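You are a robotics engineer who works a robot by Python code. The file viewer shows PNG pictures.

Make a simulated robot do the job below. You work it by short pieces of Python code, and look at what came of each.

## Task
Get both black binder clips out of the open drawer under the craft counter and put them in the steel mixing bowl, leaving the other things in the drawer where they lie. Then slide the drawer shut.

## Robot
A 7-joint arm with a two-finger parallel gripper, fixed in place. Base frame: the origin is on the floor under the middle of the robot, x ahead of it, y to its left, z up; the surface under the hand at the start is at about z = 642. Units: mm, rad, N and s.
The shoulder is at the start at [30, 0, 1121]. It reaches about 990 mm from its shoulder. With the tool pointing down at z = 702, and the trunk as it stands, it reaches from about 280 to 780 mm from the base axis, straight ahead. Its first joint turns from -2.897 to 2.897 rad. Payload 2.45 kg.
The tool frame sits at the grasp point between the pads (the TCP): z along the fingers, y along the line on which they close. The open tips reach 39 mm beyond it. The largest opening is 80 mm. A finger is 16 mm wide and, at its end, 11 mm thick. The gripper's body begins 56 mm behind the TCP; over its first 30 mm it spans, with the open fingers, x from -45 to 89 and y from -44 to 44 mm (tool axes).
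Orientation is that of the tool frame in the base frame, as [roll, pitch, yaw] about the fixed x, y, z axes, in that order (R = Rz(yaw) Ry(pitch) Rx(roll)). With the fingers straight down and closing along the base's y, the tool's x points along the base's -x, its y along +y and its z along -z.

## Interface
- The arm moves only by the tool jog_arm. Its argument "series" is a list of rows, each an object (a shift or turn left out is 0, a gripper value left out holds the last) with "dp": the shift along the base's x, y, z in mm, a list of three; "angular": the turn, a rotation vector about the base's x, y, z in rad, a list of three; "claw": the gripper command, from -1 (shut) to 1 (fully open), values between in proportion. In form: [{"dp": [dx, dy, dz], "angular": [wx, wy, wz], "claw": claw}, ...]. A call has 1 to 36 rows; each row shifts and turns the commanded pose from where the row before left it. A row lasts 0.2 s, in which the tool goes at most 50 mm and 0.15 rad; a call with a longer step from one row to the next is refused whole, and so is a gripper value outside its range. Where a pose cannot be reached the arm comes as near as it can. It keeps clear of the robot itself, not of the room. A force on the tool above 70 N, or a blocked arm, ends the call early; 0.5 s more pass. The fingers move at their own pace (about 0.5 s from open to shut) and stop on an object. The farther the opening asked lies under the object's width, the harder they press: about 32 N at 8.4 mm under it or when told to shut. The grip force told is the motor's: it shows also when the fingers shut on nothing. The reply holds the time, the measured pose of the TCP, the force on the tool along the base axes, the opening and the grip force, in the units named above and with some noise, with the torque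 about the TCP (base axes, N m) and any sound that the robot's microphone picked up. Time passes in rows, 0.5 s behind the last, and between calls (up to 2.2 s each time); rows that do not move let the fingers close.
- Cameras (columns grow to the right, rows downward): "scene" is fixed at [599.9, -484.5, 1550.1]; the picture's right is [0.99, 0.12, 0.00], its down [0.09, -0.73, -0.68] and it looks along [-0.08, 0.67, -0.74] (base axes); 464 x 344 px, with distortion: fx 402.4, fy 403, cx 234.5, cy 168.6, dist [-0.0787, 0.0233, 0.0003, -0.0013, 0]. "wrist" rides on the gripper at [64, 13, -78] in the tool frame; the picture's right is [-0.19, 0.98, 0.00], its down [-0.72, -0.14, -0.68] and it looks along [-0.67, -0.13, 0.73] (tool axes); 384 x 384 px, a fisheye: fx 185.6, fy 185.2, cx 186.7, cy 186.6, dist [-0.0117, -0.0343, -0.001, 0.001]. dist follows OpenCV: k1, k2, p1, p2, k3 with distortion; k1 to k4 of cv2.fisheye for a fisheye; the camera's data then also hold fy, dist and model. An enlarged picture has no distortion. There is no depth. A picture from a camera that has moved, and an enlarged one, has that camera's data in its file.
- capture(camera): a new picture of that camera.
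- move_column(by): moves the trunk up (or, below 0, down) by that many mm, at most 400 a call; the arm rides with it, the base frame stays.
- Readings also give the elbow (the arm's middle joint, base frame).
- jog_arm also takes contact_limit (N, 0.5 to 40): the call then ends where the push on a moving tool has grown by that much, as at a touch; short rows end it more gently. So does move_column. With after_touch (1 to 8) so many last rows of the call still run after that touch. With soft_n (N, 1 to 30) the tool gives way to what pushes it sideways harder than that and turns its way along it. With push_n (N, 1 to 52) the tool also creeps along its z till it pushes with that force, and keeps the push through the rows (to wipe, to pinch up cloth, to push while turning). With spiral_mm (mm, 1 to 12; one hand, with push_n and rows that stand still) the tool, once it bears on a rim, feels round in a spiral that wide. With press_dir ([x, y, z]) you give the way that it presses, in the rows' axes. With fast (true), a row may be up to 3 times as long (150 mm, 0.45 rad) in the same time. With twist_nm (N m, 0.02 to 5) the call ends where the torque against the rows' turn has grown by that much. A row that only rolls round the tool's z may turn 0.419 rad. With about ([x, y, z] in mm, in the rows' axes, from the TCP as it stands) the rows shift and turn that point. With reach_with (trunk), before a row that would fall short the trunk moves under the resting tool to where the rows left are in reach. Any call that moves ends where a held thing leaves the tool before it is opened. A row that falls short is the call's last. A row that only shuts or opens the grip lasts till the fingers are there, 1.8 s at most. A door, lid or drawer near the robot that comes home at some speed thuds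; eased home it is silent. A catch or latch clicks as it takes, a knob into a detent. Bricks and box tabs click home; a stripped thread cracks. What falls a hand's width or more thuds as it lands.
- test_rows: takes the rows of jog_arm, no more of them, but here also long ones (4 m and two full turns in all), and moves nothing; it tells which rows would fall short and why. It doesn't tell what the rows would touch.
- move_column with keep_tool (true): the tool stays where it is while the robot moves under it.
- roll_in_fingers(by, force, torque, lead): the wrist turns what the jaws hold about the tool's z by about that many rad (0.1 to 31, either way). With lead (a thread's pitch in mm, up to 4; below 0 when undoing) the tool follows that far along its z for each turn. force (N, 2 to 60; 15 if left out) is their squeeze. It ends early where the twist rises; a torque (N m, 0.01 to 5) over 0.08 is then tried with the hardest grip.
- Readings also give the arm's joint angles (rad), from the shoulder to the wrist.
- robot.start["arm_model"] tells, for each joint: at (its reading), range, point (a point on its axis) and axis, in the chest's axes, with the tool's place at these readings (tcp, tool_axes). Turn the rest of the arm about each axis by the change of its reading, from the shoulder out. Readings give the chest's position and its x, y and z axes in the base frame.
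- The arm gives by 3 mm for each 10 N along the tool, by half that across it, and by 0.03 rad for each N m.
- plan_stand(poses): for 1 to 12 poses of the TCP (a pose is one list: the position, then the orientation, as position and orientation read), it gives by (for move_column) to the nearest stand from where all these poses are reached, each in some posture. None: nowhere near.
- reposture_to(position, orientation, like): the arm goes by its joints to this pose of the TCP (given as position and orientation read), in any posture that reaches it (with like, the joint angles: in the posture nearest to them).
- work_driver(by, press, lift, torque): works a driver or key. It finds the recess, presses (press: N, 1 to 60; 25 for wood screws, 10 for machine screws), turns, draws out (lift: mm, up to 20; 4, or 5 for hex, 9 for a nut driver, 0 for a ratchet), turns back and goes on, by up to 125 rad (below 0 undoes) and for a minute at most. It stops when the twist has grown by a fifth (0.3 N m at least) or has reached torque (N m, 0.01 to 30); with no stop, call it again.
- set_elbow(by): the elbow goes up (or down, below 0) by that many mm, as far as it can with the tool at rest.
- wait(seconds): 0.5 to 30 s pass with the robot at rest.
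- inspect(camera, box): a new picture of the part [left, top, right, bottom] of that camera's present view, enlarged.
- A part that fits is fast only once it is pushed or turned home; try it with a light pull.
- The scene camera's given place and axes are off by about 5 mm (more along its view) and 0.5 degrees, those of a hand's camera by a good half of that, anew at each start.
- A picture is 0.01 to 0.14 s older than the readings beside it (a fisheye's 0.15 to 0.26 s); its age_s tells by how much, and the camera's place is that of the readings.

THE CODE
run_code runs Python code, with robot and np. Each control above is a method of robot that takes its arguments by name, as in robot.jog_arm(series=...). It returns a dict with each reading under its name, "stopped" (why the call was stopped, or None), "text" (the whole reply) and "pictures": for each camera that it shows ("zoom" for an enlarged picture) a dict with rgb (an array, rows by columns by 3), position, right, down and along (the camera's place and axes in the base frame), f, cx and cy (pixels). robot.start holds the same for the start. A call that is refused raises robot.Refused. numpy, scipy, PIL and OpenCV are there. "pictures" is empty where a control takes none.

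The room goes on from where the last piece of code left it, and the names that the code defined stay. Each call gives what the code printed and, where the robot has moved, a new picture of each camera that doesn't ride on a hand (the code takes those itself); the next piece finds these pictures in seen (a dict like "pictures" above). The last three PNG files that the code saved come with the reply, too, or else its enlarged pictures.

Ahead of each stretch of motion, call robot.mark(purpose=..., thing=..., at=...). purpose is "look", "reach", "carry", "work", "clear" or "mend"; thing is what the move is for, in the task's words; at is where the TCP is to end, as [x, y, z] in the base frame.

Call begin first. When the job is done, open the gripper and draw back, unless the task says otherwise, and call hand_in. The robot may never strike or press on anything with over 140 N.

Request:
begin()

```text
The code runs in /workdir/runs/start0.
time: 0.0
position: [437.3, 358.6, 1093.9]
orientation: [-3.14, 0.001, -3.141]
force: [-0.2, 0.5, 0.1]
moment: [-0.02, -0.03, 0.0]
opening: 79.9
finger_force: 0.0
joint angles: [-0.745, 0.44, -0.03, 1.716, 0.016, 0.986, 0.71]
elbow: [186.4, 140.9, 1468.8]
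trunk travel left (down, up): [-150.0, 390.0]
chest position: [0.7, 0.3, 1121.6]
chest axes: [[1.0, -0.0002, -0.0003], [0.0002, 1.0, -0.0001], [0.0003, 0.0001, 1.0]]
at 0 s; pictures: scene
```

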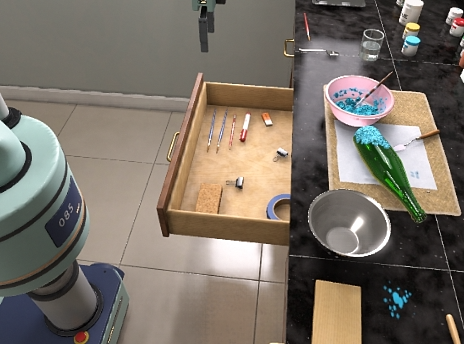

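```python
print({k:v for k,v in robot.start.items() if k not in('pictures',)})
from PIL import Image
import cv2
def save(p,name,s=1):
    im=Image.fromarray(p['rgb'])
    if s!=1: im=im.resize((im.width*s,im.height*s),Image.LANCZOS)
    im.save(name)
r=robot.capture(camera='wrist'); w0=r['pictures']['wrist']; print({k:v for k,v in w0.items() if k!='rgb'})
save(w0,'w0.png',2)
r=robot.capture(camera='scene'); s0=r['pictures']['scene']; print({k:v for k,v in s0.items() if k!='rgb'})
save(s0,'s0.png',3)
r=robot.inspect(camera='scene',box=[150,60,310,250]); z0=r['pictures']['zoom']; print({k:v for k,v in z0.items() if k!='rgb'}, z0['rgb'].shape)
save(z0,'z0.png',2)
```

```text
{'stopped': None, 'text': 'time: 0.0\nposition: [437.3, 358.6, 1093.9]\norientation: [-3.14, 0.001, -3.141]\nforce: [-0.2, 0.5, 0.1]\nmoment: [-0.02, -0.03, 0.0]\nopening: 79.9\nfinger_force: 0.0\njoint angles: [-0.745, 0.44, -0.03, 1.716, 0.016, 0.986, 0.71]\nelbow: [186.4, 140.9, 1468.8]\ntrunk travel left (down, up): [-150.0, 390.0]\nchest position: [0.7, 0.3, 1121.6]\nchest axes: [[1.0, -0.0002, -0.0003], [0.0002, 1.0, -0.0001], [0.0003, 0.0001, 1.0]]', 'time': 0.0, 'position': [437.3, 358.6, 1093.9], 'orientation': [-3.14, 0.001, -3.141], 'force': [-0.2, 0.5, 0.1], 'moment': [-0.02, -0.03, 0.0], 'opening': 79.9, 'finger_force': 0.0, 'joint angles': [-0.745, 0.44, -0.03, 1.716, 0.016, 0.986, 0.71], 'elbow': [186.4, 140.9, 1468.8], 'trunk travel left (down, up)': [-150.0, 390.0], 'chest position': [0.7, 0.3, 1121.6], 'chest axes': [[1.0, -0.0002, -0.0003], [0.0002, 1.0, -0.0001], [0.0003, 0.0001, 1.0]], 'arm_model': {'at': [-0.74543, 0.43947, -0.02915, 1.71653, 0.01501, 0.98611, 0.71105], 'range': [[-2.86234, 2.86234], [-1.46608, 2.05949], [-2.56563, 2.56563], [0.03491, 2.56563], [-2.86234, 2.86234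], [-2.00713, 2.00713], [-3.00197, 3.00197]], 'point': [[29.7, -0.1, -172.8], [29.7, -0.2, 0.3], [67.7, 34.9, 110.4], [183.4, 140.2, 350.6], [275.3, 220.1, 317.5], [436.2, 358.6, 176.9], [436.2, 358.6, 106.9]], 'axis': [[0.0003, 0.0001, -1.0], [-0.6782, 0.7349, -0.0001], [0.3124, 0.2884, 0.9051], [-0.6586, 0.7524, -0.0125], [0.632, 0.5441, -0.5519], [-0.6524, 0.7579, 0.0], [0.0001, 0.0001, -1.0]], 'slides': [False, False, False, False, False, False, False], 'tcp': [436.2, 358.6, -26.7], 'tool_axes': [[-1.0, 0.0002, -0.0001], [0.0002, 1.0, 0.0001], [0.0001, 0.0001, -1.0]]}}
{'position': array([ 373.6,  371.8, 1173.2]), 'right': array([ 0.1954,  0.9808, -0.0026]), 'down': array([ 0.7178, -0.1412,  0.6819]), 'along': array([ 0.6683, -0.1352, -0.7315]), 'f': 185.6, 'cx': 186.7, 'cy': 186.6, 'fy': 185.2, 'dist': array([-0.0117, -0.0343, -0.001 ,  0.001 ]), 'model': 'fisheye', 'age_s': 0.227}
{'position': array([ 599.9, -484.5, 1550.1]), 'right': array([0.9932, 0.1163, 0.    ]), 'down': array([ 0.0858, -0.7325, -0.6753]), 'along': array([-0.0785,  0.6708, -0.7375]), 'f': 402.4, 'cx': 234.5, 'cy': 168.6, 'fy': 403.0, 'dist': array([-0.0787,  0.0233,  0.0003, -0.0013,  0.    ]), 'model': 'radial', 'age_s': 0.128}
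{'position': array([ 599.9, -484.5, 1550.1]), 'right': array([0.9932, 0.1163, 0.    ]), 'down': array([ 0.0858, -0.7325, -0.6753]), 'along': array([-0.0785,  0.6708, -0.7375]), 'f': 732.1, 'cx': 240.0, 'cy': 199.0, 'age_s': 0.128} (348, 464, 3)
at 0 s; pictures: w0.png, s0.png, z0.png
```

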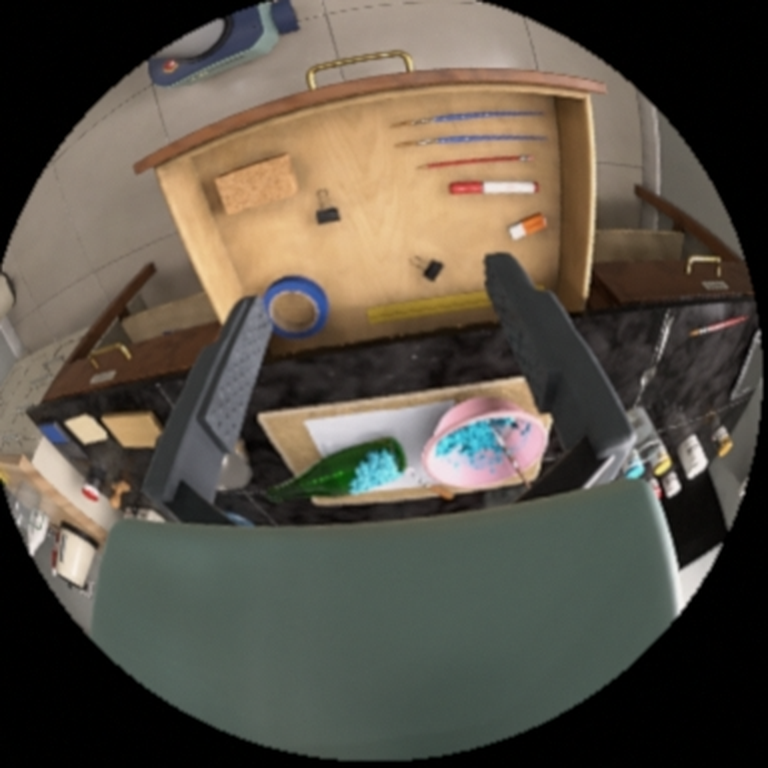

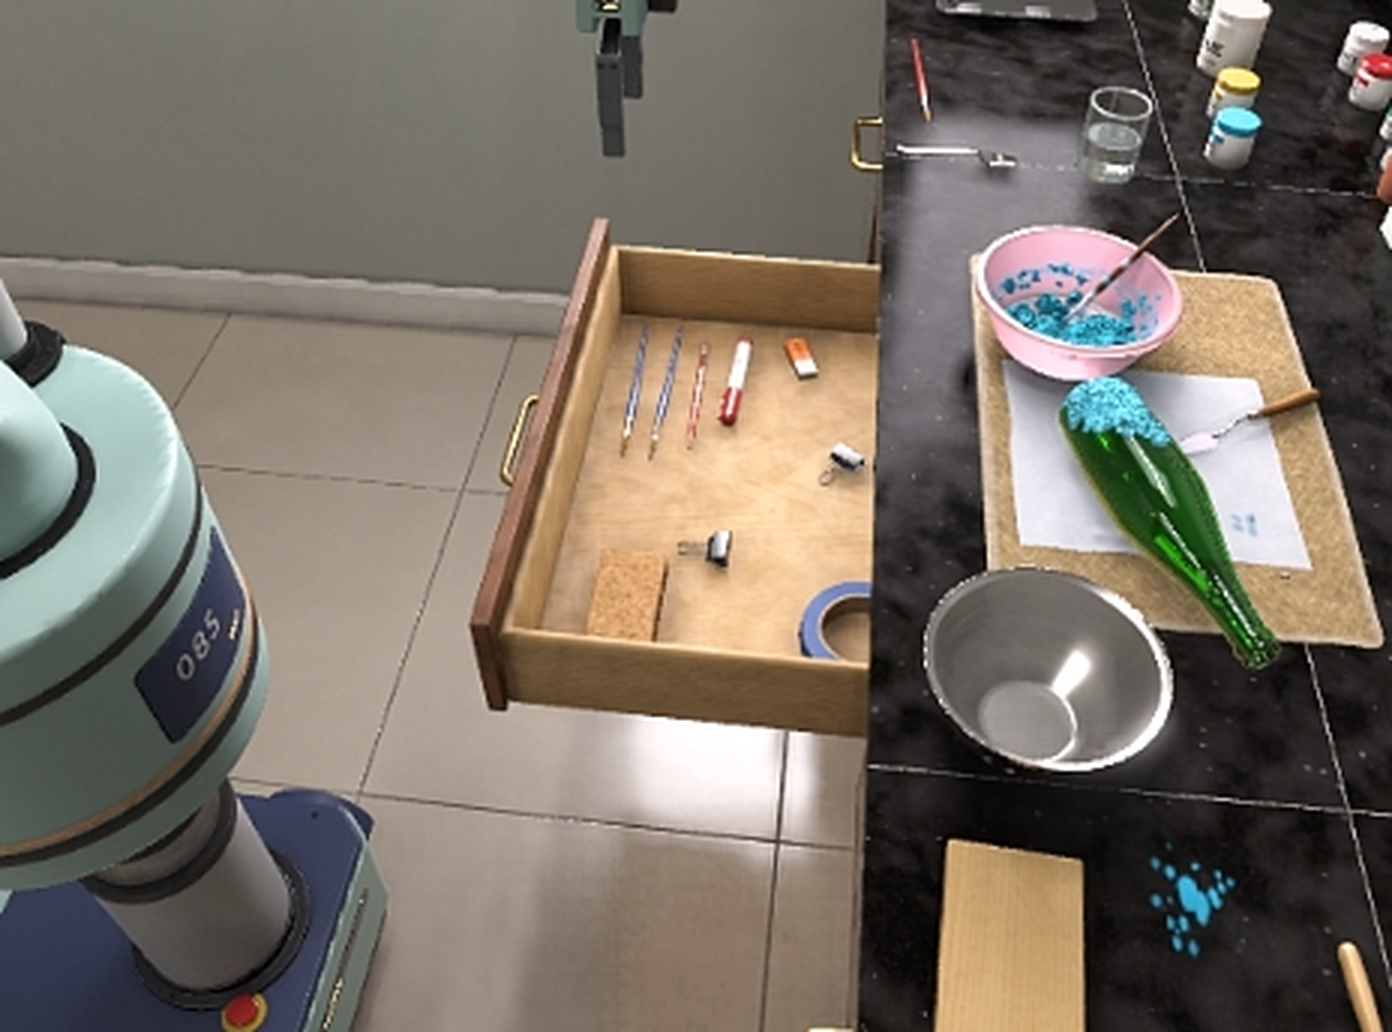

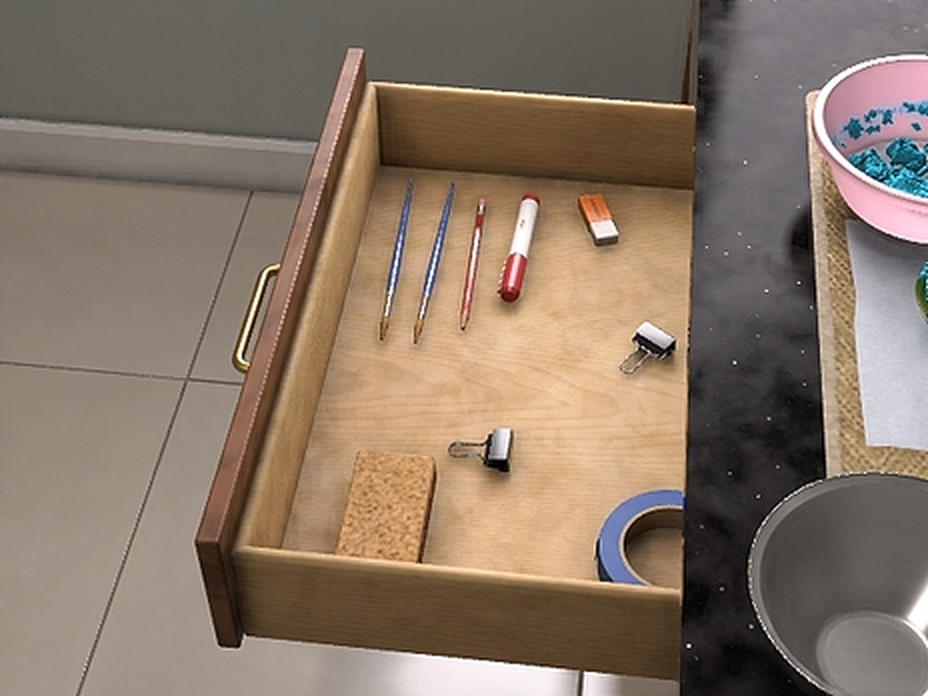

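```python
def ray(p,u,v):
    f=p['f'];fy=p.get('fy',f)
    K=np.array([[f,0,p['cx']],[0,fy,p['cy']],[0,0,1.]])
    pt=np.array([[[u,v]]],float)
    m=p.get('model')
    if m=='fisheye':
        xd=(u-p['cx'])/f; yd=(v-p['cy'])/fy; td=np.hypot(xd,yd); k=p['dist']; t=td
        for _ in range(50):
            g=t*(1+k[0]*t**2+k[1]*t**4+k[2]*t**6+k[3]*t**8)-td
            dg=1+3*k[0]*t**2+5*k[1]*t**4+7*k[2]*t**6+9*k[3]*t**8
            t-=g/dg
        c=np.array([np.sin(t)*xd/td,np.sin(t)*yd/td,np.cos(t)])
    elif m=='radial':
        x,y=cv2.undistortPoints(pt,K,np.array(p['dist']))[0,0]; c=np.array([x,y,1])
    else: c=np.array([(u-p['cx'])/f,(v-p['cy'])/fy,1])
    d=c[0]*np.array(p['right'])+c[1]*np.array(p['down'])+c[2]*np.array(p['along'])
    return np.array(p['position'],float),d/np.linalg.norm(d)
def proj(p,X):
    d=np.array(X,float)-p['position']; c=np.array([d@p['right'],d@p['down'],d@p['along']])
    f=p['f'];fy=p.get('fy',f); m=p.get('model')
    if m=='fisheye':
        r=np.hypot(c[0],c[1]); t=np.arctan2(r,c[2]);k=p['dist']
        td=t*(1+k[0]*t**2+k[1]*t**4+k[2]*t**6+k[3]*t**8); x,y=c[0]/r*td,c[1]/r*td
    else:
        x,y=c[0]/c[2],c[1]/c[2]
        if m=='radial':
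            k1,k2,p1,p2,k3=p['dist']; r2=x*x+y*y; s=1+k1*r2+k2*r2*r2+k3*r2**3
            x,y=x*s+2*p1*x*y+p2*(r2+2*x*x), y*s+p1*(r2+2*y*y)+2*p2*x*y
    return np.array([f*x+p['cx'],fy*y+p['cy']])
def onz(p,u,v,z):
    o,d=ray(p,u,v); return o+d*(z-o[2])/d[2]
def tri(*rays):
    A=np.zeros((3,3));b=np.zeros(3)
    for o,d in rays:
        M=np.eye(3)-np.outer(d,d);A+=M;b+=M@o
    X=np.linalg.solve(A,b)
    return X,[round(float(np.linalg.norm(np.cross(X-o,d))),1) for o,d in rays]
np.set_printoptions(precision=1,suppress=True)
def zoom(cam,box,name,s=2):
    r=robot.inspect(camera=cam,box=box); p=r['pictures']['zoom']; save(p,name,s); print(name,p['rgb'].shape,p['f'],p['cx'],p['cy']); return p
zs=zoom('scene',[215,135,300,200],'zs.png')
zw=zoom('wrist',[140,80,240,160],'zw.png')
zw2=zoom('wrist',[55,10,315,200],'zw2.png',3)
```

```text
zs.png (348, 464, 3) 2150.4 108.4 179.8
zw.png (384, 384, 3) 605.0 178.2 441.6
zw2.png (384, 384, 3) 89.5 191.8 191.8
at 0 s; pictures: zs.png, zw.png, zw2.png
```

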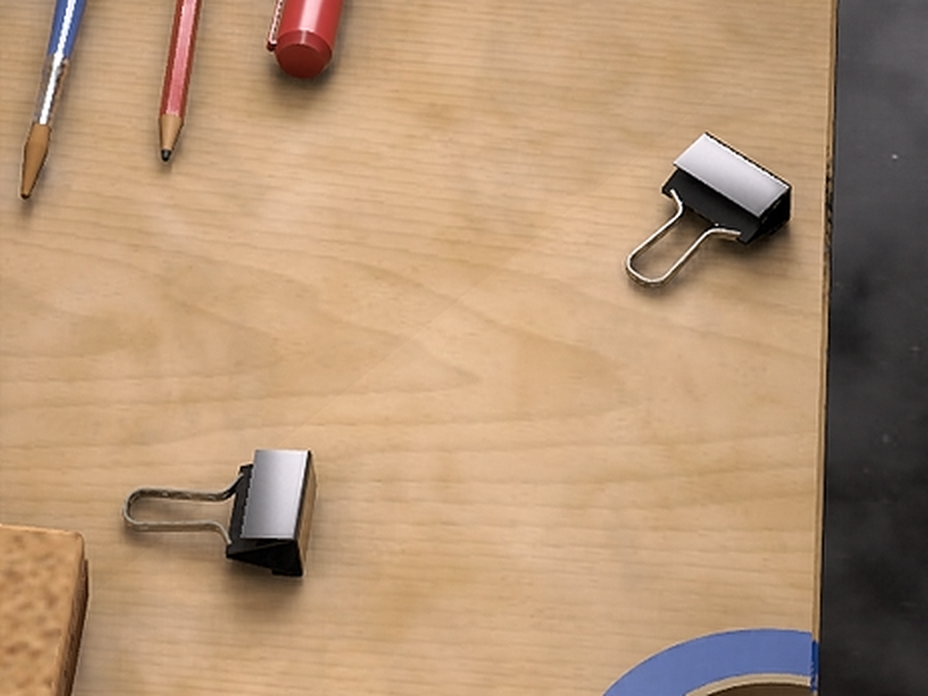

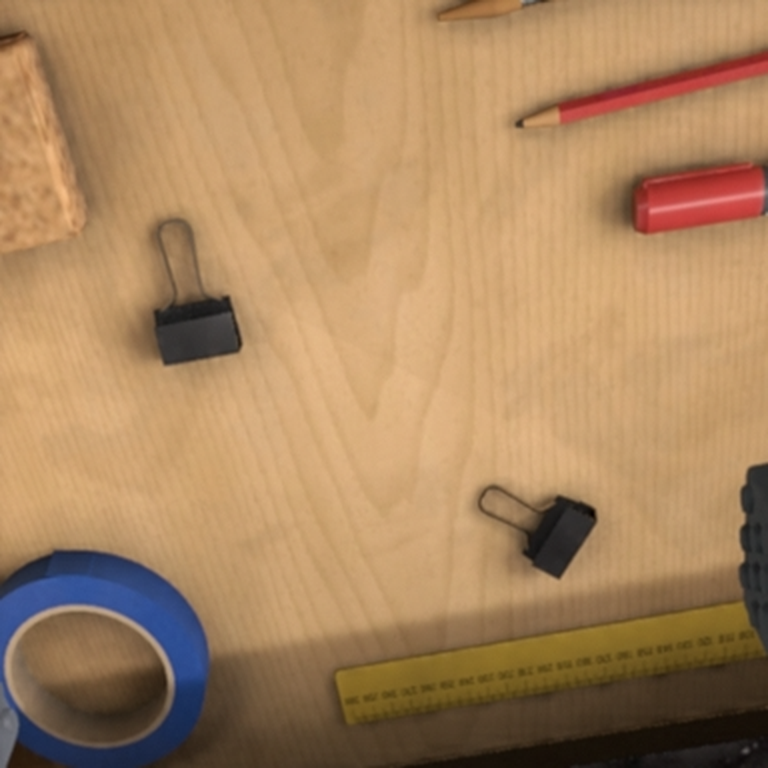

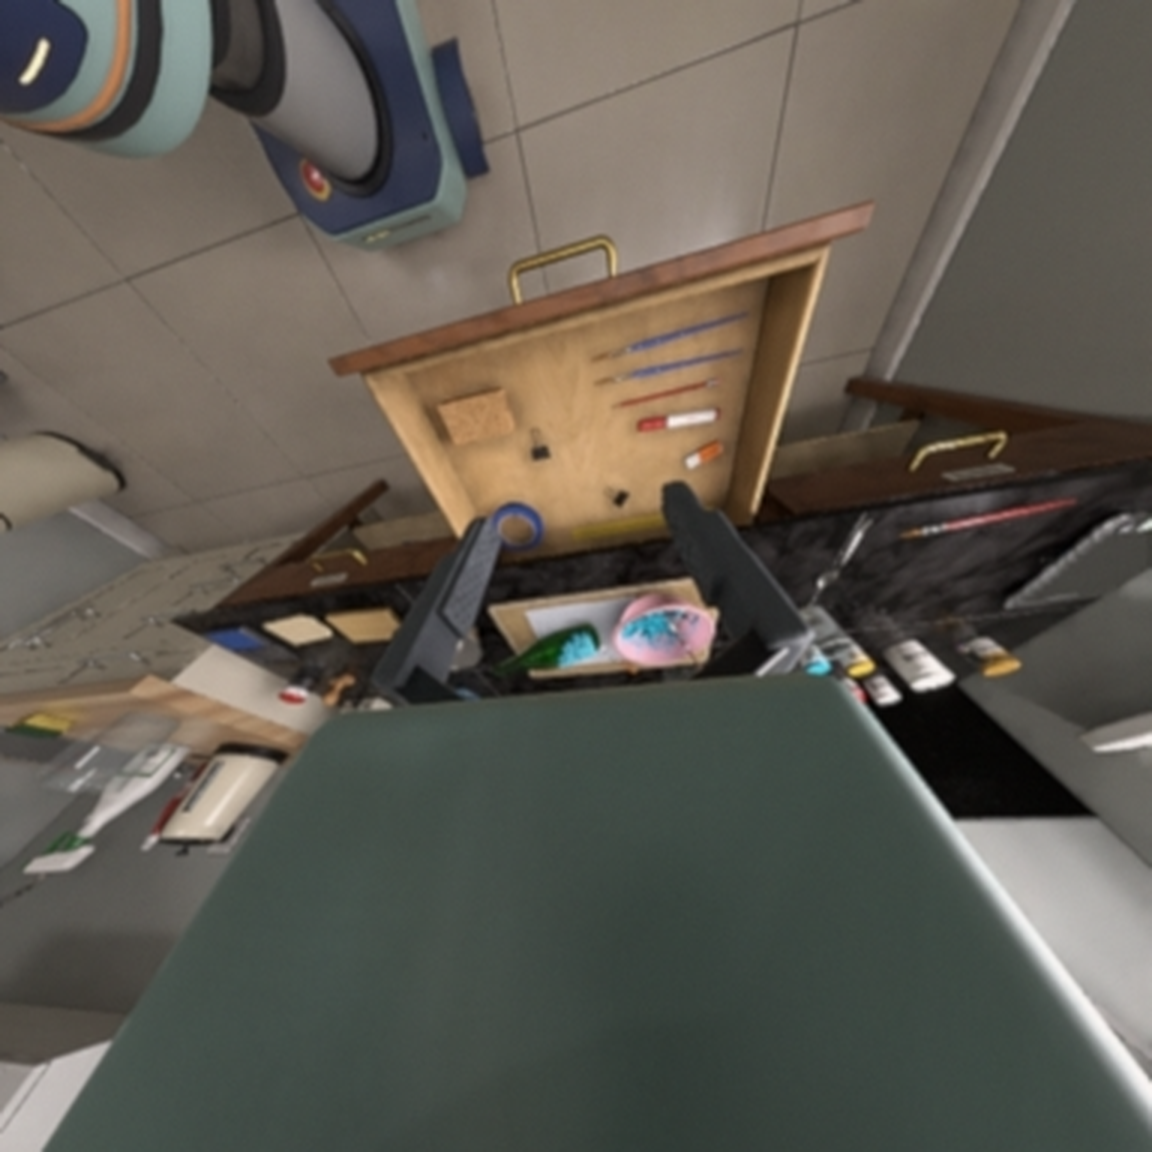

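```python
def R_(p,x,y,s=2): return ray(p,(x+.5)/s-.5,(y+.5)/s-.5)
def Z_(p,x,y,z,s=2): return onz(p,(x+.5)/s-.5,(y+.5)/s-.5,z)
for n,a,b in [('pencil',(165,158),(518,124)),('brush',(24,197),(439,18)),('h1',(124,511),(174,219)),('h2',(637,281),(483,494)),
  ('c1 far',(310,451),(240,350)),('c1 near',(299,540),(165,365)),('c1 far f',(255,450),(232,313)),('c1 near f',(241,538),(157,328)),
  ('c2 a',(707,132),(595,519)),('c2 b',(791,186),(559,577)),('c2 af',(673,165),(570,504)),('c2 bf',(757,218),(533,563))]:
    print(n,*tri(R_(zs,*a),R_(zw,*b)))
# drawer
for n,a,b in [('front top far outer',(349,48),(873,202)),('front top far inner',(365,49),(869,229)),('front near outer',(196,541),(331,360)),('front near inner',(217,543),(338,376)),('handle far',(266,268),(607,240)),('handle near',(236,364),(513,269)),('side far',(373,84),(826,250))]:
    print(n,*tri(R_(z0,*a),R_(zw2,*b,s=3)))
zb=zoom('scene',[295,170,405,270],'zb.png')
zh=zoom('scene',[145,100,225,180],'zh.png')
zw3=zoom('wrist',[100,150,290,265],'zw3.png',3)
```

```text
pencil [481.1 408.9 655. ] [1.4, 1.4]
brush [443.  385.  658.1] [1.6, 1.6]
h1 [487.1 274.3 652.2] [1.8, 1.8]
h2 [622.2 377.9 652.6] [1.7, 1.7]
c1 far [535.9 289.2 666.6] [1.1, 1.1]
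c1 near [536.  257.5 666.2] [0.9, 0.9]
c1 far f [521.3 289.3 665.2] [1.7, 1.7]
c1 near f [521.1 258.1 664.6] [1.8, 1.8]
c2 a [638.  425.8 666.8] [0.4, 0.4]
c2 b [663.5 407.5 666.1] [0.9, 0.9]
c2 af [629.6 415.3 663.3] [1.3, 1.3]
c2 bf [654.8 396.2 663.7] [1.5, 1.5]
front top far outer [345.8 644.1 772.5] [0.1, 0.1]
front top far inner [360.5 650.6 768.6] [1.3, 1.3]
front near outer [344.1  78.9 765.7] [1.2, 1.2]
front near inner [359.2  77.  768.4] [1.1, 1.1]
handle far [310.4 417.3 700.7] [1.0, 1.0]
handle near [309.5 306.8 696.2] [1.1, 1.1]
side far [367.7 633.9 741.5] [0.4, 0.4]
zb.png (348, 464, 3) 1375.1 -168.9 -4.8
zh.png (348, 464, 3) 1742.1 447.2 298.4
zw3.png (384, 384, 3) 311.8 170.7 146.0
at 0 s; pictures: zb.png, zh.png, zw3.png
```

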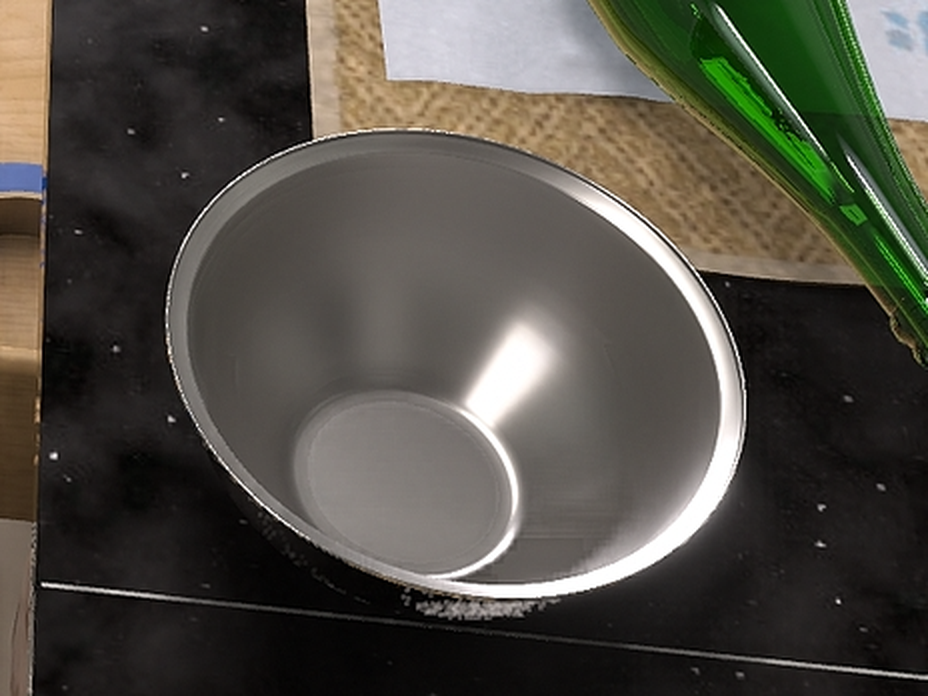

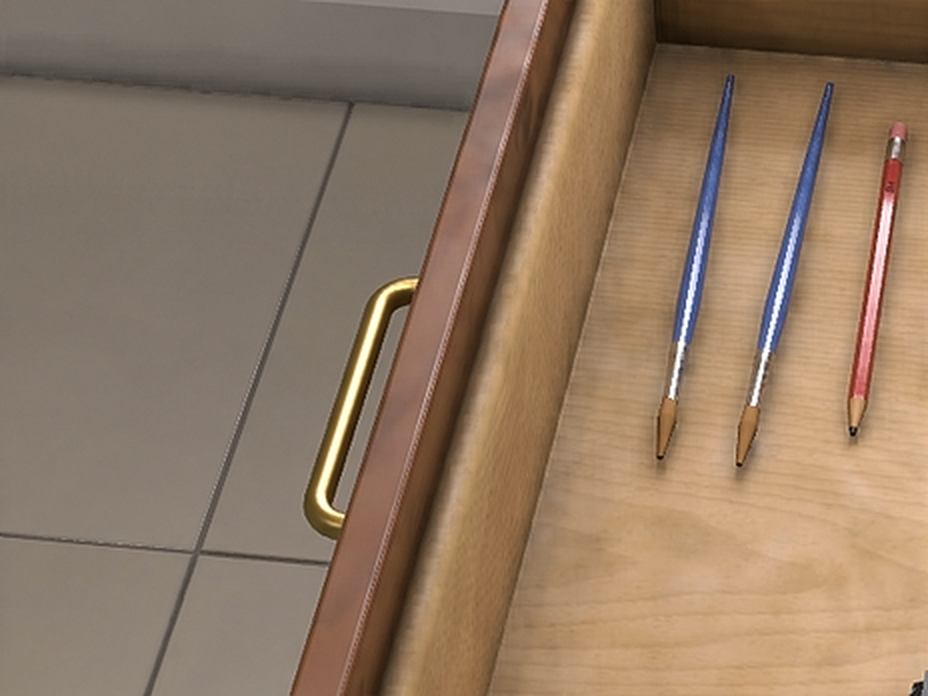

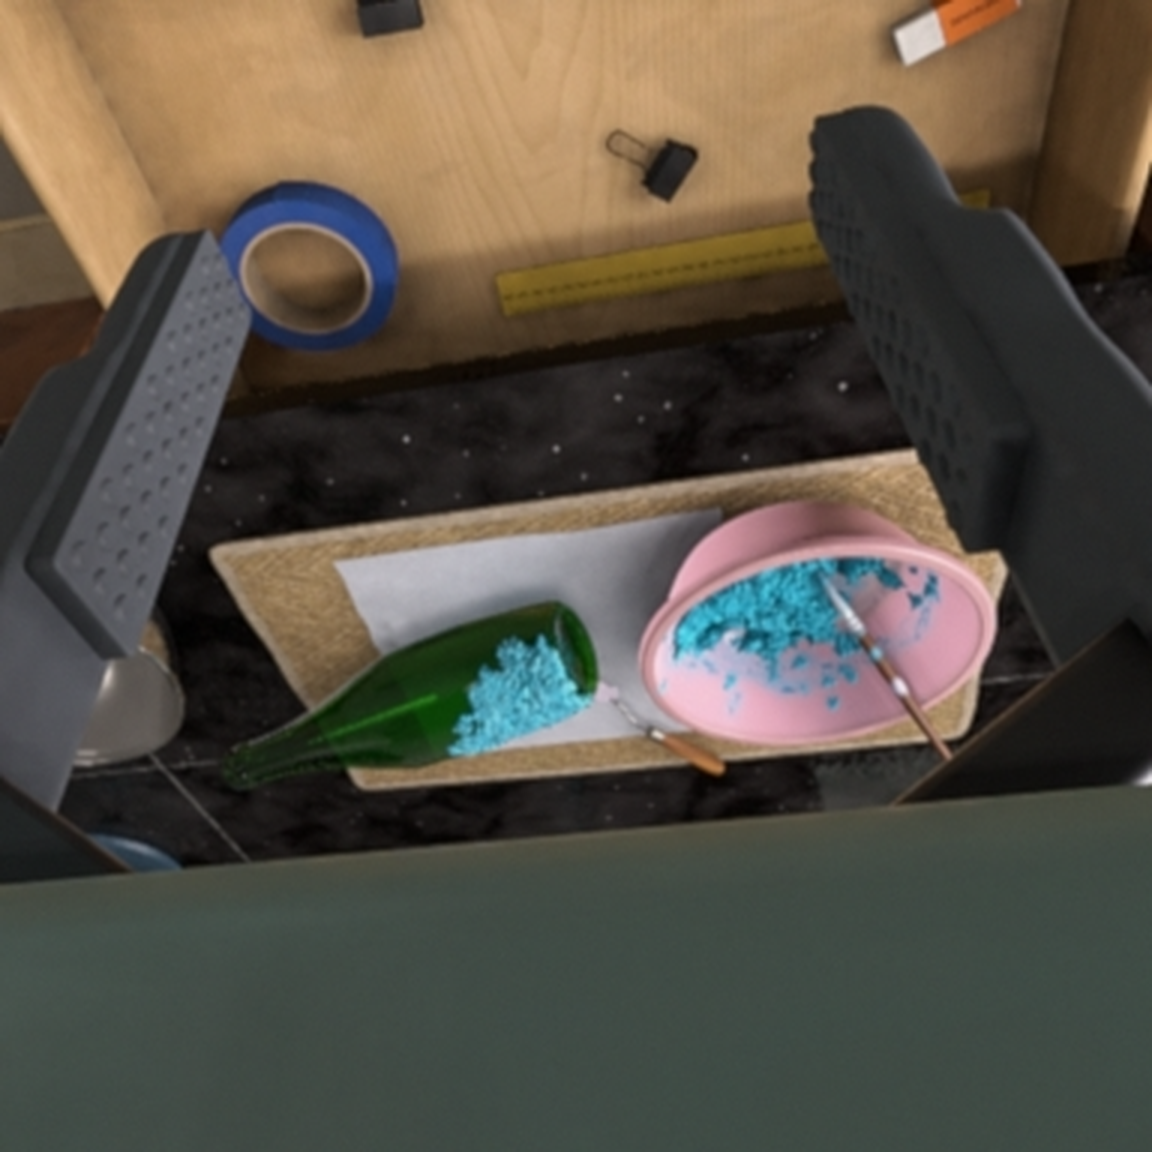

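```python
print('paper',*tri(R_(zb,385,79),R_(zw3,335,562,3)))
print('knife end',*tri(R_(s0,1317,396,3),R_(zw3,722,769,3)))
print('mat near right',*tri(R_(s0,1381,645,3),R_(zw3,358,790,3)))
print('eraser',*tri(R_(z0,597,237),R_(zw3,893,34,3)))
for z in (790,800,810,820,830):
    print(z,'edge scene',Z_(z0,699,5,z),Z_(z0,683,600,z),Z_(zb,45,10,z),Z_(zb,34,690,z),'wrist',Z_(zw3,300,410,z,3),Z_(zw3,800,328,z,3),Z_(zw3,1130,278,z,3))
# bowl rim circle
rim=[(166,320),(185,235),(260,163),(400,128),(520,150),(620,200),(700,280),(746,400),(728,490),(660,562),(560,596),(480,600),(380,577),(280,520),(200,430)]
def fitc(P):
    A=np.c_[2*P[:,0],2*P[:,1],np.ones(len(P))];b=(P[:,:2]**2).sum(1);s=np.linalg.lstsq(A,b,rcond=None)[0];r=np.sqrt(s[2]+s[0]**2+s[1]**2)
    return s[:2],r,np.std(np.hypot(*(P[:,:2]-s[:2]).T))
bot=[(298,465),(320,415),(390,392),(460,408),(508,455),(519,500),(500,550),(450,576)]
for z in (860,870,880,890,900,910): print('rim',z,fitc(np.array([Z_(zb,*q,z) for q in rim])))
for z in (800,810,820,830): print('bot',z,fitc(np.array([Z_(zb,*q,z) for q in bot])))
```

```text
paper [782.1 178.5 809.7] [2.0, 2.0]
knife end [1071.8  394.6  813.7] [3.9, 3.9]
mat near right [1056.2  105.9  812.9] [2.0, 2.0]
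eraser [588.6 531.5 665.4] [0.8, 0.8]
790 edge scene [663.7 725.4 790. ] [664.6  51.9 790. ] [661.5 213.8 790. ] [664.6 -66.2 790. ] wrist [680.1 191.3 790. ] [676.6 457.7 790. ] [677.1 613.3 790. ]
800 edge scene [662.8 709.4 800. ] [663.7  44.9 800. ] [660.7 204.6 800. ] [663.8 -71.7 800. ] wrist [672.1 196.  800. ] [668.7 455.5 800. ] [669.2 607.  800. ]
810 edge scene [662.  693.5 810. ] [662.9  37.8 810. ] [659.9 195.5 810. ] [662.9 -77.2 810. ] wrist [664.1 200.7 810. ] [660.8 453.3 810. ] [661.2 600.6 810. ]
820 edge scene [661.2 677.6 820. ] [662.   30.8 820. ] [659.1 186.3 820. ] [662.1 -82.7 820. ] wrist [656.1 205.4 820. ] [652.9 451.  820. ] [653.3 594.3 820. ]
830 edge scene [660.3 661.7 830. ] [661.2  23.7 830. ] [658.3 177.1 830. ] [661.2 -88.2 830. ] wrist [648.1 210.1 830. ] [645.  448.8 830. ] [645.4 588.  830. ]
rim 860 (array([781.9,  24.8]), np.float64(86.40859874783789), np.float64(0.3922748397608589))
rim 870 (array([779.3,  17.4]), np.float64(85.15648168164775), np.float64(0.3865905209699869))
rim 880 (array([776.6,  10. ]), np.float64(83.90436461496667), np.float64(0.3809062021788708))
rim 890 (array([774. ,   2.6]), np.float64(82.65224754863841), np.float64(0.37522188338795576))
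rim 900 (array([771.4,  -4.8]), np.float64(81.40013048198597), np.float64(0.3695375645970214))
rim 910 (array([768.7, -12.1]), np.float64(80.1480134157771), np.float64(0.36385324580614653))
bot 800 (array([780.2,  15.4]), np.float64(34.67711542069588), np.float64(0.37634561193402694))
bot 810 (array([777.8,   8.7]), np.float64(34.21481552151032), np.float64(0.37132833942749915))
bot 820 (array([775.4,   2.1]), np.float64(33.75251562318797), np.float64(0.3663110668598702))
bot 830 (array([773. ,  -4.6]), np.float64(33.29021572420675), np.float64(0.361293794339166))
at 0 s; pictures: none, as the robot has not moved
```

```python
from scipy.spatial.transform import Rotation as Ro, Slerp
from scipy.interpolate import CubicSpline, PchipInterpolator
cur=robot.start
def pose(r=None):
    r=r or cur
    return np.array(r['position'],float),Ro.from_euler('xyz',r['orientation'])
DOWN=Ro.from_matrix(np.diag([-1.,1,-1]))
def ori(yaw=0,tilt=0):
    # fingers lean forward by tilt (deg) toward heading yaw (deg); closing axis stays level
    return Ro.from_euler('z',yaw,degrees=True)*Ro.from_euler('y',-tilt,degrees=True)*DOWN
def claw(mm): return float(np.clip(mm/40-1,-1,1))
def plan(wps,vmax=42,wmax=0.12,start=None,c=None,nmin=3):
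    p0,R0=start or pose()
    P=[p0]+[np.array(w[0],float) for w in wps]; Rs=[R0]+[w[1] for w in wps]
    seg=[max(np.linalg.norm(P[i+1]-P[i])/vmax,(Rs[i+1]*Rs[i].inv()).magnitude()/wmax,1e-3) for i in range(len(wps))]
    T=np.r_[0,np.cumsum(seg)]
    fp=PchipInterpolator(T,np.array(P)) if len(wps)>1 else (lambda t:P[0]+(P[1]-P[0])*t/T[1])
    fr=Slerp(T,Ro.concatenate(Rs))
    n=max(nmin,int(np.ceil(T[-1]))+2)
    while True:
        w=np.ones(n); 
        if n>=5: w[[0,-1]]=.35; w[[1,-2]]=.75
        else: w[[0,-1]]=.6
        t=np.minimum(np.r_[0,np.cumsum(w)]/w.sum()*T[-1],T[-1])
        pp=np.array([fp(x) for x in t]); rr=fr(t)
        rows=[{'dp':(pp[i+1]-pp[i]).tolist(),'angular':(rr[i+1]*rr[i].inv()).as_rotvec().tolist()} for i in range(n)]
        if max(np.linalg.norm(r['dp']) for r in rows)<49 and max(np.linalg.norm(r['angular']) for r in rows)<.145: break
        n+=1
    if c is not None: rows[c[0]]['claw']=claw(c[1])
    return rows
def go(rows,**k):
    global cur
    cur=robot.jog_arm(series=rows,**k); print(cur['text']); return cur
tgt=[528,274,755]
rows=plan([(tgt,ori(0,0))],c=(2,54))
print(robot.test_rows(series=rows)['text'])
robot.mark(purpose='reach',thing='first black binder clip',at=tgt)
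go(rows)
w1=robot.capture(camera='wrist')['pictures']['wrist']; save(w1,'w1.png',3)
u,v=proj(w1,[520,274,655]); print(u,v)
zw4=zoom('wrist',[int(u-40),int(v-40),int(u+40),int(v+40)],'zw4.png')
zs2=zoom('scene',[170,50,310,200],'zs2.png',3)
```

```text
every row is in reach
time: 2.8
position: [528.1, 273.4, 754.7]
orientation: [-3.14, -0.001, -3.141]
force: [-0.2, 0.2, 0.7]
moment: [0.0, -0.03, -0.01]
opening: 54.1
finger_force: 0.1
joint angles: [-0.51, 1.07, -0.01, 1.641, 0.023, 0.433, 0.485]
elbow: [356.6, 185.6, 1281.4]
joints allow a turn about the tool's z of: [3.316, -4.363]
trunk travel left (down, up): [-150.0, 390.0]
chest position: [0.7, 0.2, 1121.6]
chest axes: [[1.0, -0.0002, -0.0003], [0.0002, 1.0, -0.0001], [0.0003, 0.0001, 1.0]]
186.76664509691926 106.08595382639773
zw4.png (384, 384, 3) 674.1 195.0 534.2
zs2.png (348, 464, 3) 926.8 218.9 275.5
at 3 s; pictures: scene, w1.png, zw4.png, zs2.png
```

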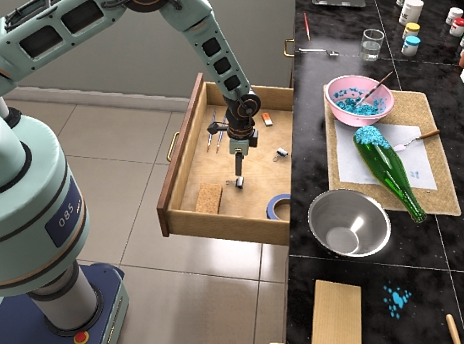

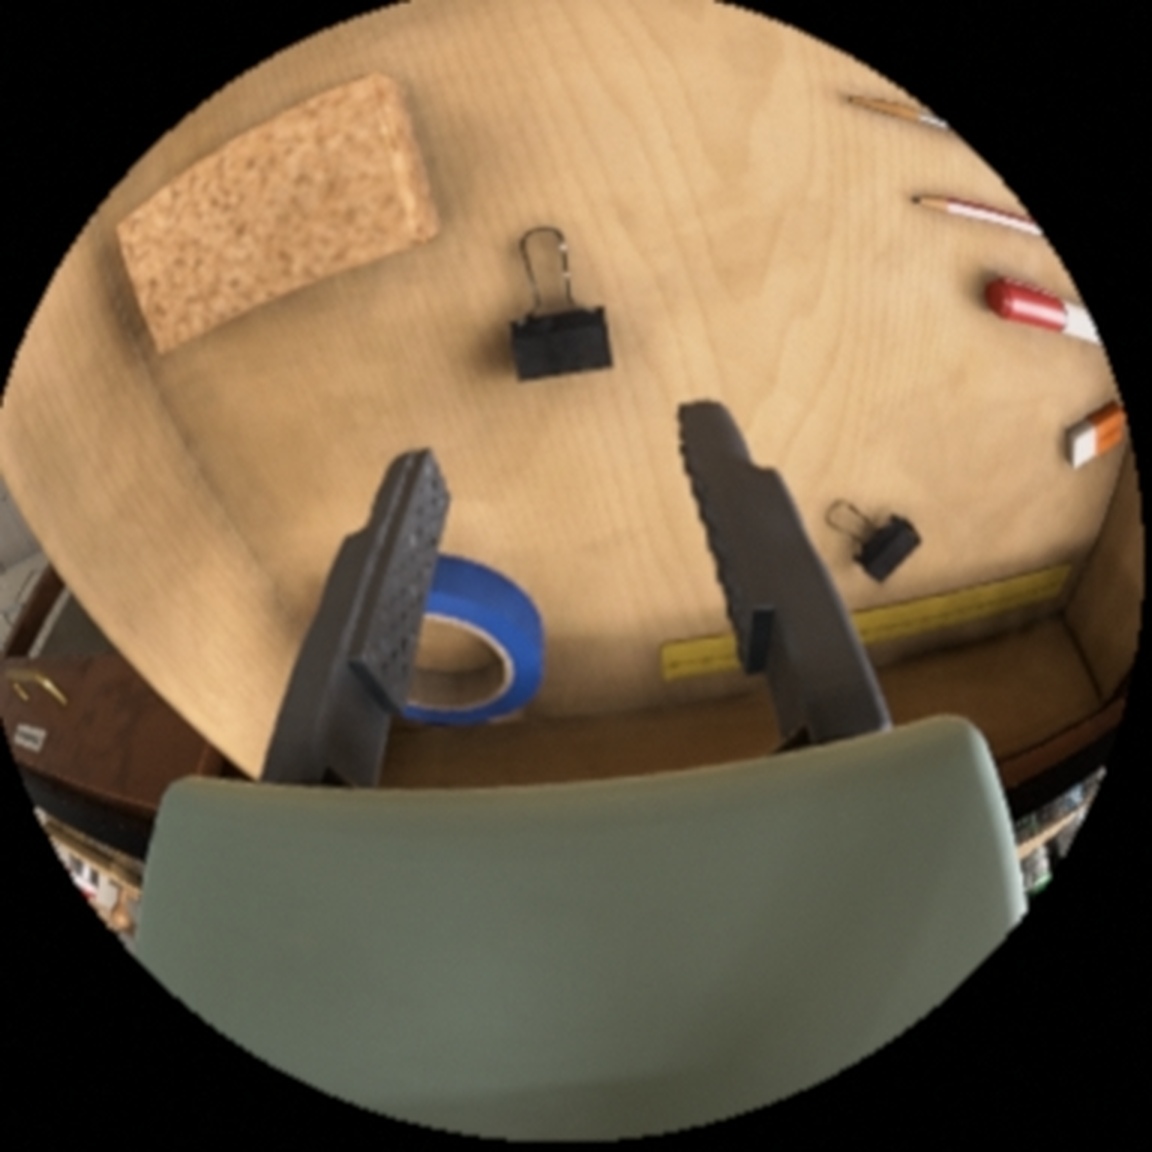

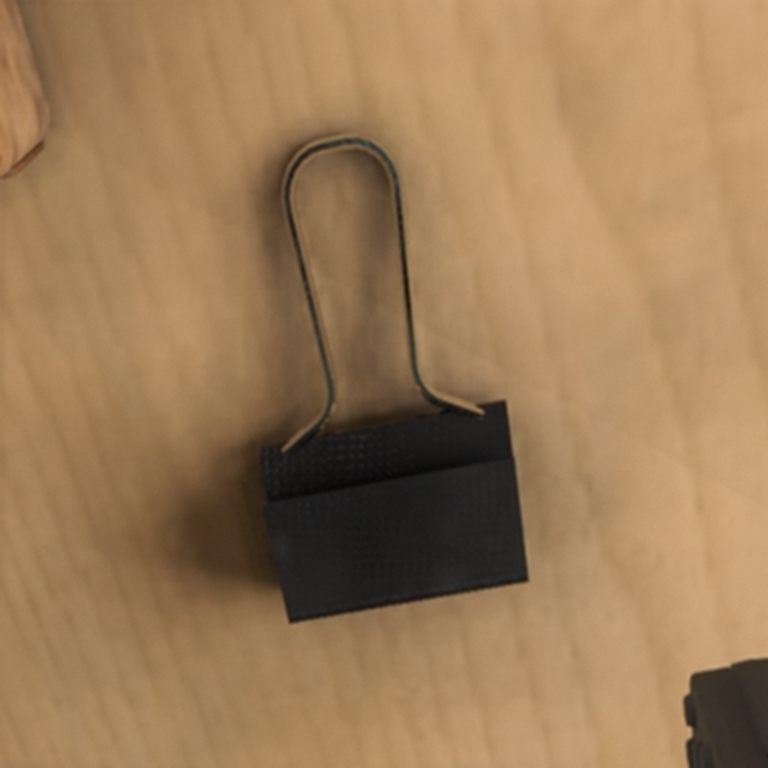

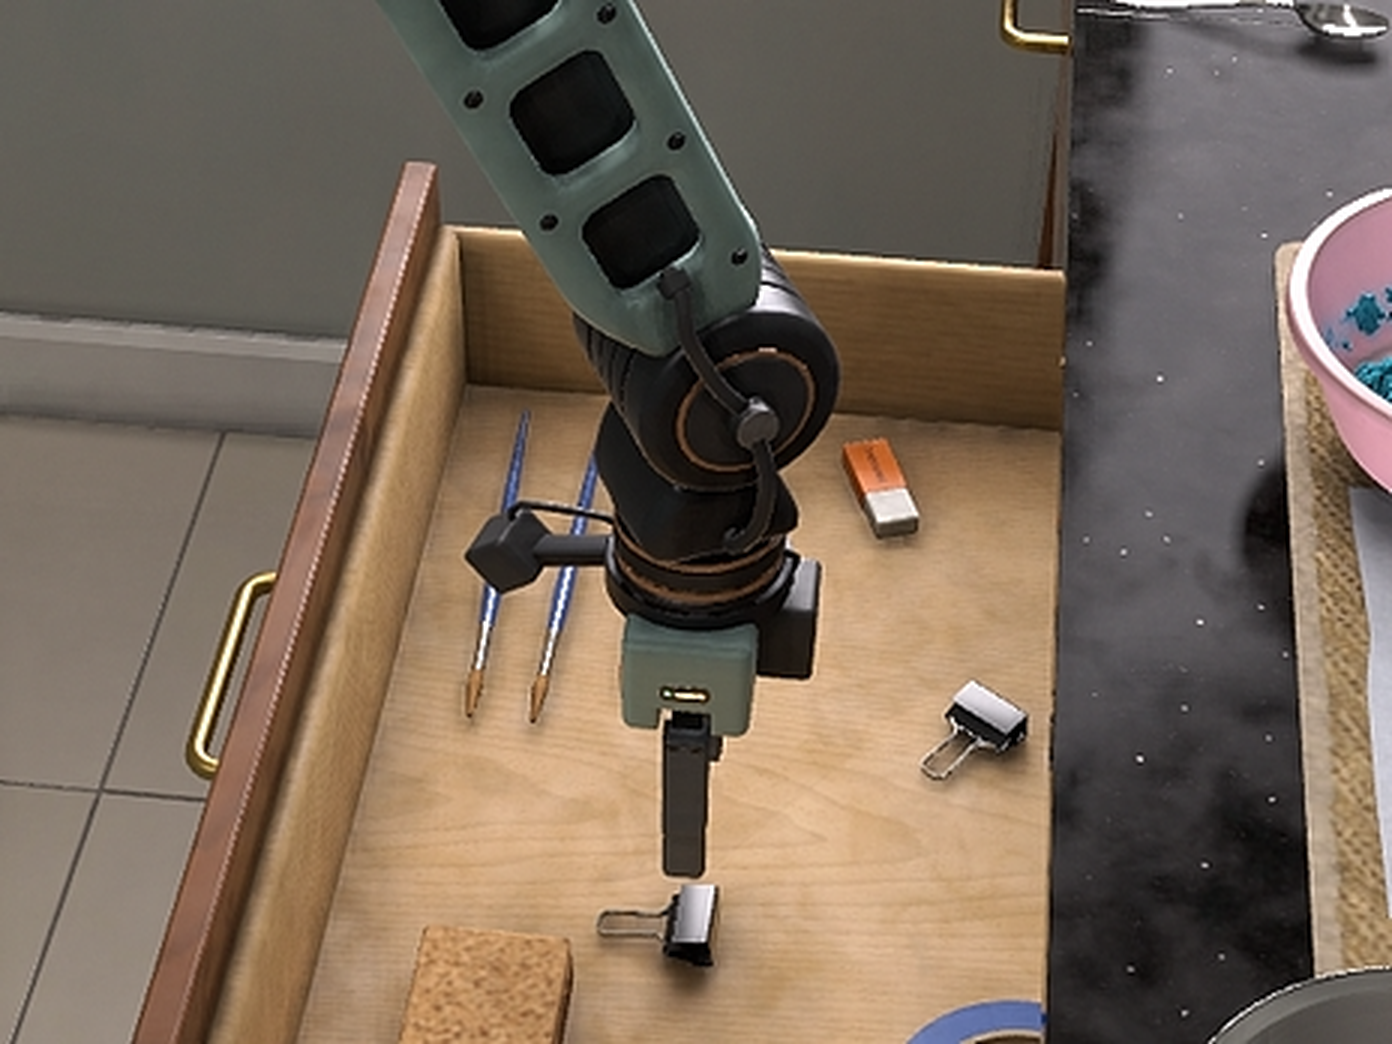

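```python
u,v=proj(w1,[645,405,652]); print(u,v)
zw5=zoom('wrist',[int(u-32),int(v-32),int(u+32),int(v+32)],'zw5.png')
zw6=zoom('wrist',[300,200,384,300],'zw6.png')
zw7=zoom('wrist',[0,200,90,300],'zw7.png')
for n,a,b,c in [('h1',(124,511),(174,219),(340,141)),('c1 far',(310,451),(240,350),(528,581)),('c1 near',(299,540),(165,365),(290,623)),('c1 far f',(255,450),(232,313),(513,458)),('c1 near f',(241,538),(157,328),(267,503))]:
    print(n,'ww',*tri(R_(zw,*b),R_(zw4,*c)),'sw',*tri(R_(zs,*a),R_(zw4,*c)))
print('pencil',*tri(R_(zw,518,124),R_(w1,914,200,3)),*tri(R_(zs,165,158),R_(w1,914,200,3)))
print('ruler',*tri(R_(zw,335,672),R_(w1,661,645,3)),*tri(R_(zw,348,724),R_(w1,665,681,3)))
p,R=pose()
for q in ([8,-38,39],[-8,-38,39],[0,-38,39]):
    print(q,(proj(zs2,p+R.apply(q))+.5)*3-.5)
for q in ([8,-27,39],[-8,-27,39],[8,27,39],[-8,27,39]):
    print(q,(proj(w1,p+R.apply(q))+.5)*3-.5)
```

```text
291.65546302662983 179.73244355338485
zw5.png (384, 384, 3) 713.6 -294.3 230.8
zw6.png (384, 384, 3) 186.4 -15.9 -15.9
zw7.png (384, 384, 3) 186.1 398.7 -15.1
h1 ww [488.8 274.4 651. ] [0.2, 0.2] sw [486.9 274.  652.3] [1.6, 1.6]
c1 far ww [538.9 288.5 660.8] [0.0, 0.0] sw [535.4 288.2 667.6] [0.5, 0.5]
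c1 near ww [539.  256.3 659.5] [0.1, 0.1] sw [535.6 257.3 666.2] [0.5, 0.5]
c1 far f ww [525.  288.6 656.8] [0.5, 0.5] sw [520.6 288.2 666. ] [0.8, 0.8]
c1 near f ww [527.2 255.3 648.3] [0.5, 0.5] sw [520.3 257.9 664.5] [0.9, 0.9]
pencil [483.  409.6 650.1] [0.5, 0.5] [481.  400.9 662.4] [0.2, 0.2]
ruler [708.1 292.5 645.2] [0.3, 0.3] [738.9 292.9 648.6] [0.2, 0.2]
[8, -38, 39] [668.9 901.3]
[-8, -38, 39] [709.  904.8]
[0, -38, 39] [688.9 903. ]
[8, -27, 39] [448.7 420.3]
[-8, -27, 39] [467.4 473.3]
[8, 27, 39] [673. 381.]
[-8, 27, 39] [678.6 438.7]
at 3 s; pictures: zw5.png, zw6.png, zw7.png
```

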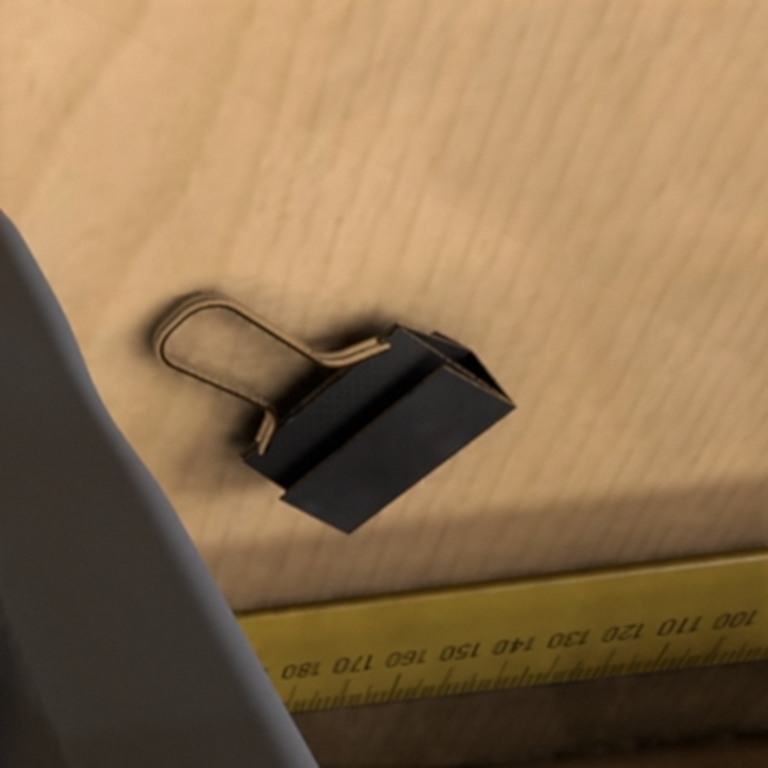

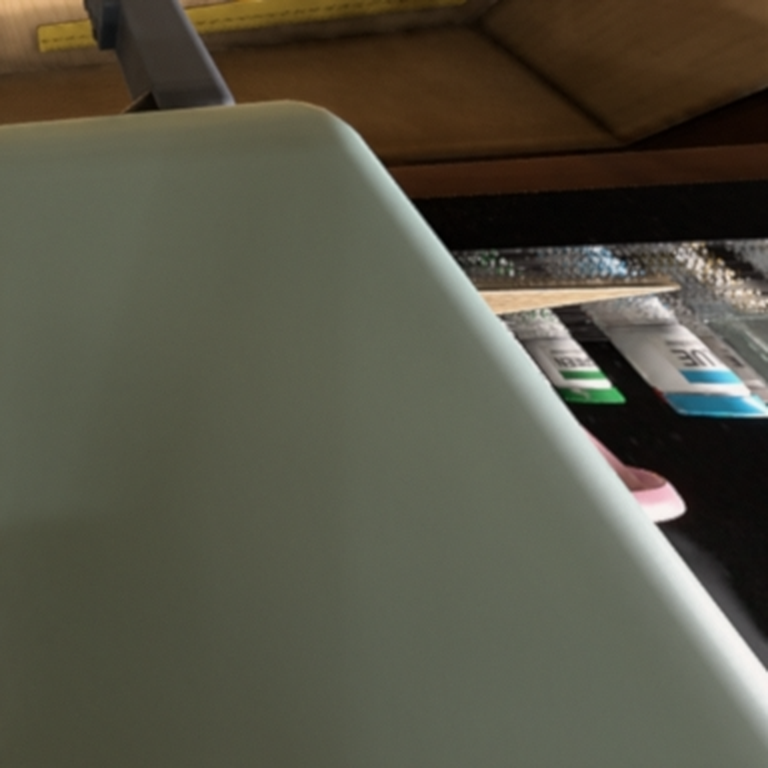

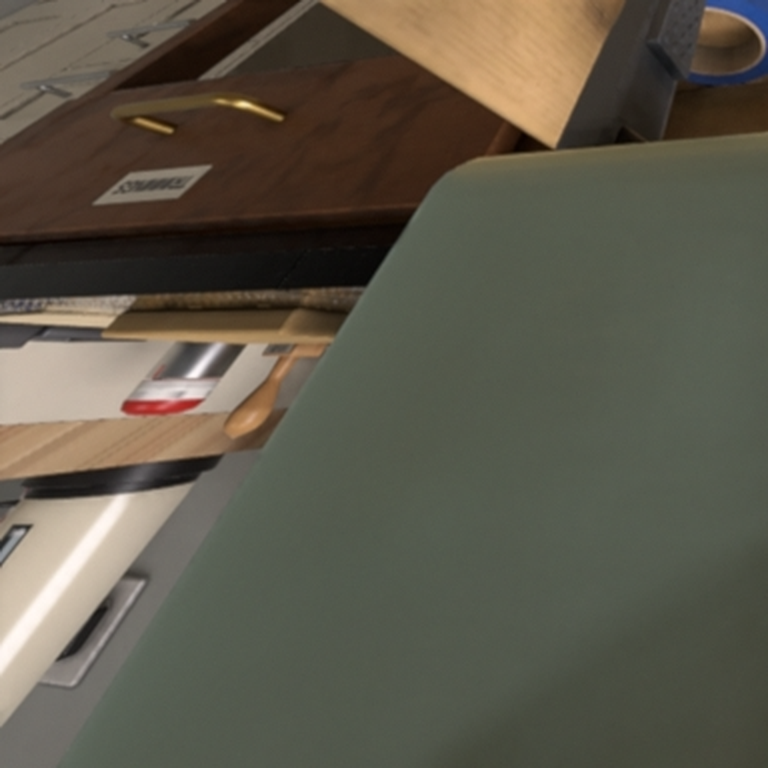

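```python
zf=zoom('wrist',[110,115,270,245],'zf.png',3)
zs3=zoom('scene',[205,125,283,195],'zs3.png',3)
for q in ([8,-27,39],[-8,-27,39],[8,27,39],[-8,27,39]):
    print(q,(proj(zf,p+R.apply(q))+.5)*3-.5)
for q in ([8,-38,39],[-8,-38,39],[0,-44,-56],[0,0,-56],[64,13,-78]):
    print(q,(proj(zs3,p+R.apply(q))+.5)*3-.5)
im=Image.fromarray(s0['rgb'][0:70,170:250]).resize((960,840),Image.BICUBIC); im.save('s0c.png')
p0,R0=pose(robot.start)
for q in ([8,-51,39],[-8,-51,39],[8,40,39],[-8,40,39]):
    print(q,(proj(s0,p0+R0.apply(q))-[170,0]+.5)*12-.5, (proj(zw3,p0+R0.apply(q))+.5)*3-.5)
for q in ([8,-40,39],[-8,-40,39]):
    print(q,(proj(zw3,p0+R0.apply(q))+.5)*3-.5)
```

```text
zf.png (384, 384, 3) 390.3 182.6 209.3
zs3.png (348, 464, 3) 1999.4 184.3 216.8
[8, -27, 39] [303.3 321.4]
[-8, -27, 39] [348.1 441. ]
[8, 27, 39] [796.9 229.5]
[-8, 27, 39] [804.3 362.9]
[8, -38, 39] [578.  810.5]
[-8, -38, 39] [664.5 818.2]
[0, -44, -56] [622.7 477.4]
[0, 0, -56] [649.6 300. ]
[64, 13, -78] [297.7 129.5]
[8, -51, 39] [371.7 653.9] [147.1 216.4]
[-8, -51, 39] [455.  658.9] [194.9 308.2]
[8, 40, 39] [449.9 414.9] [804.2  92.7]
[-8, 40, 39] [527.9 419.3] [802.9 203.1]
[8, -40, 39] [220.  202.7]
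[-8, -40, 39] [262.8 296.4]
at 3 s; pictures: zf.png, zs3.png, s0c.png
```

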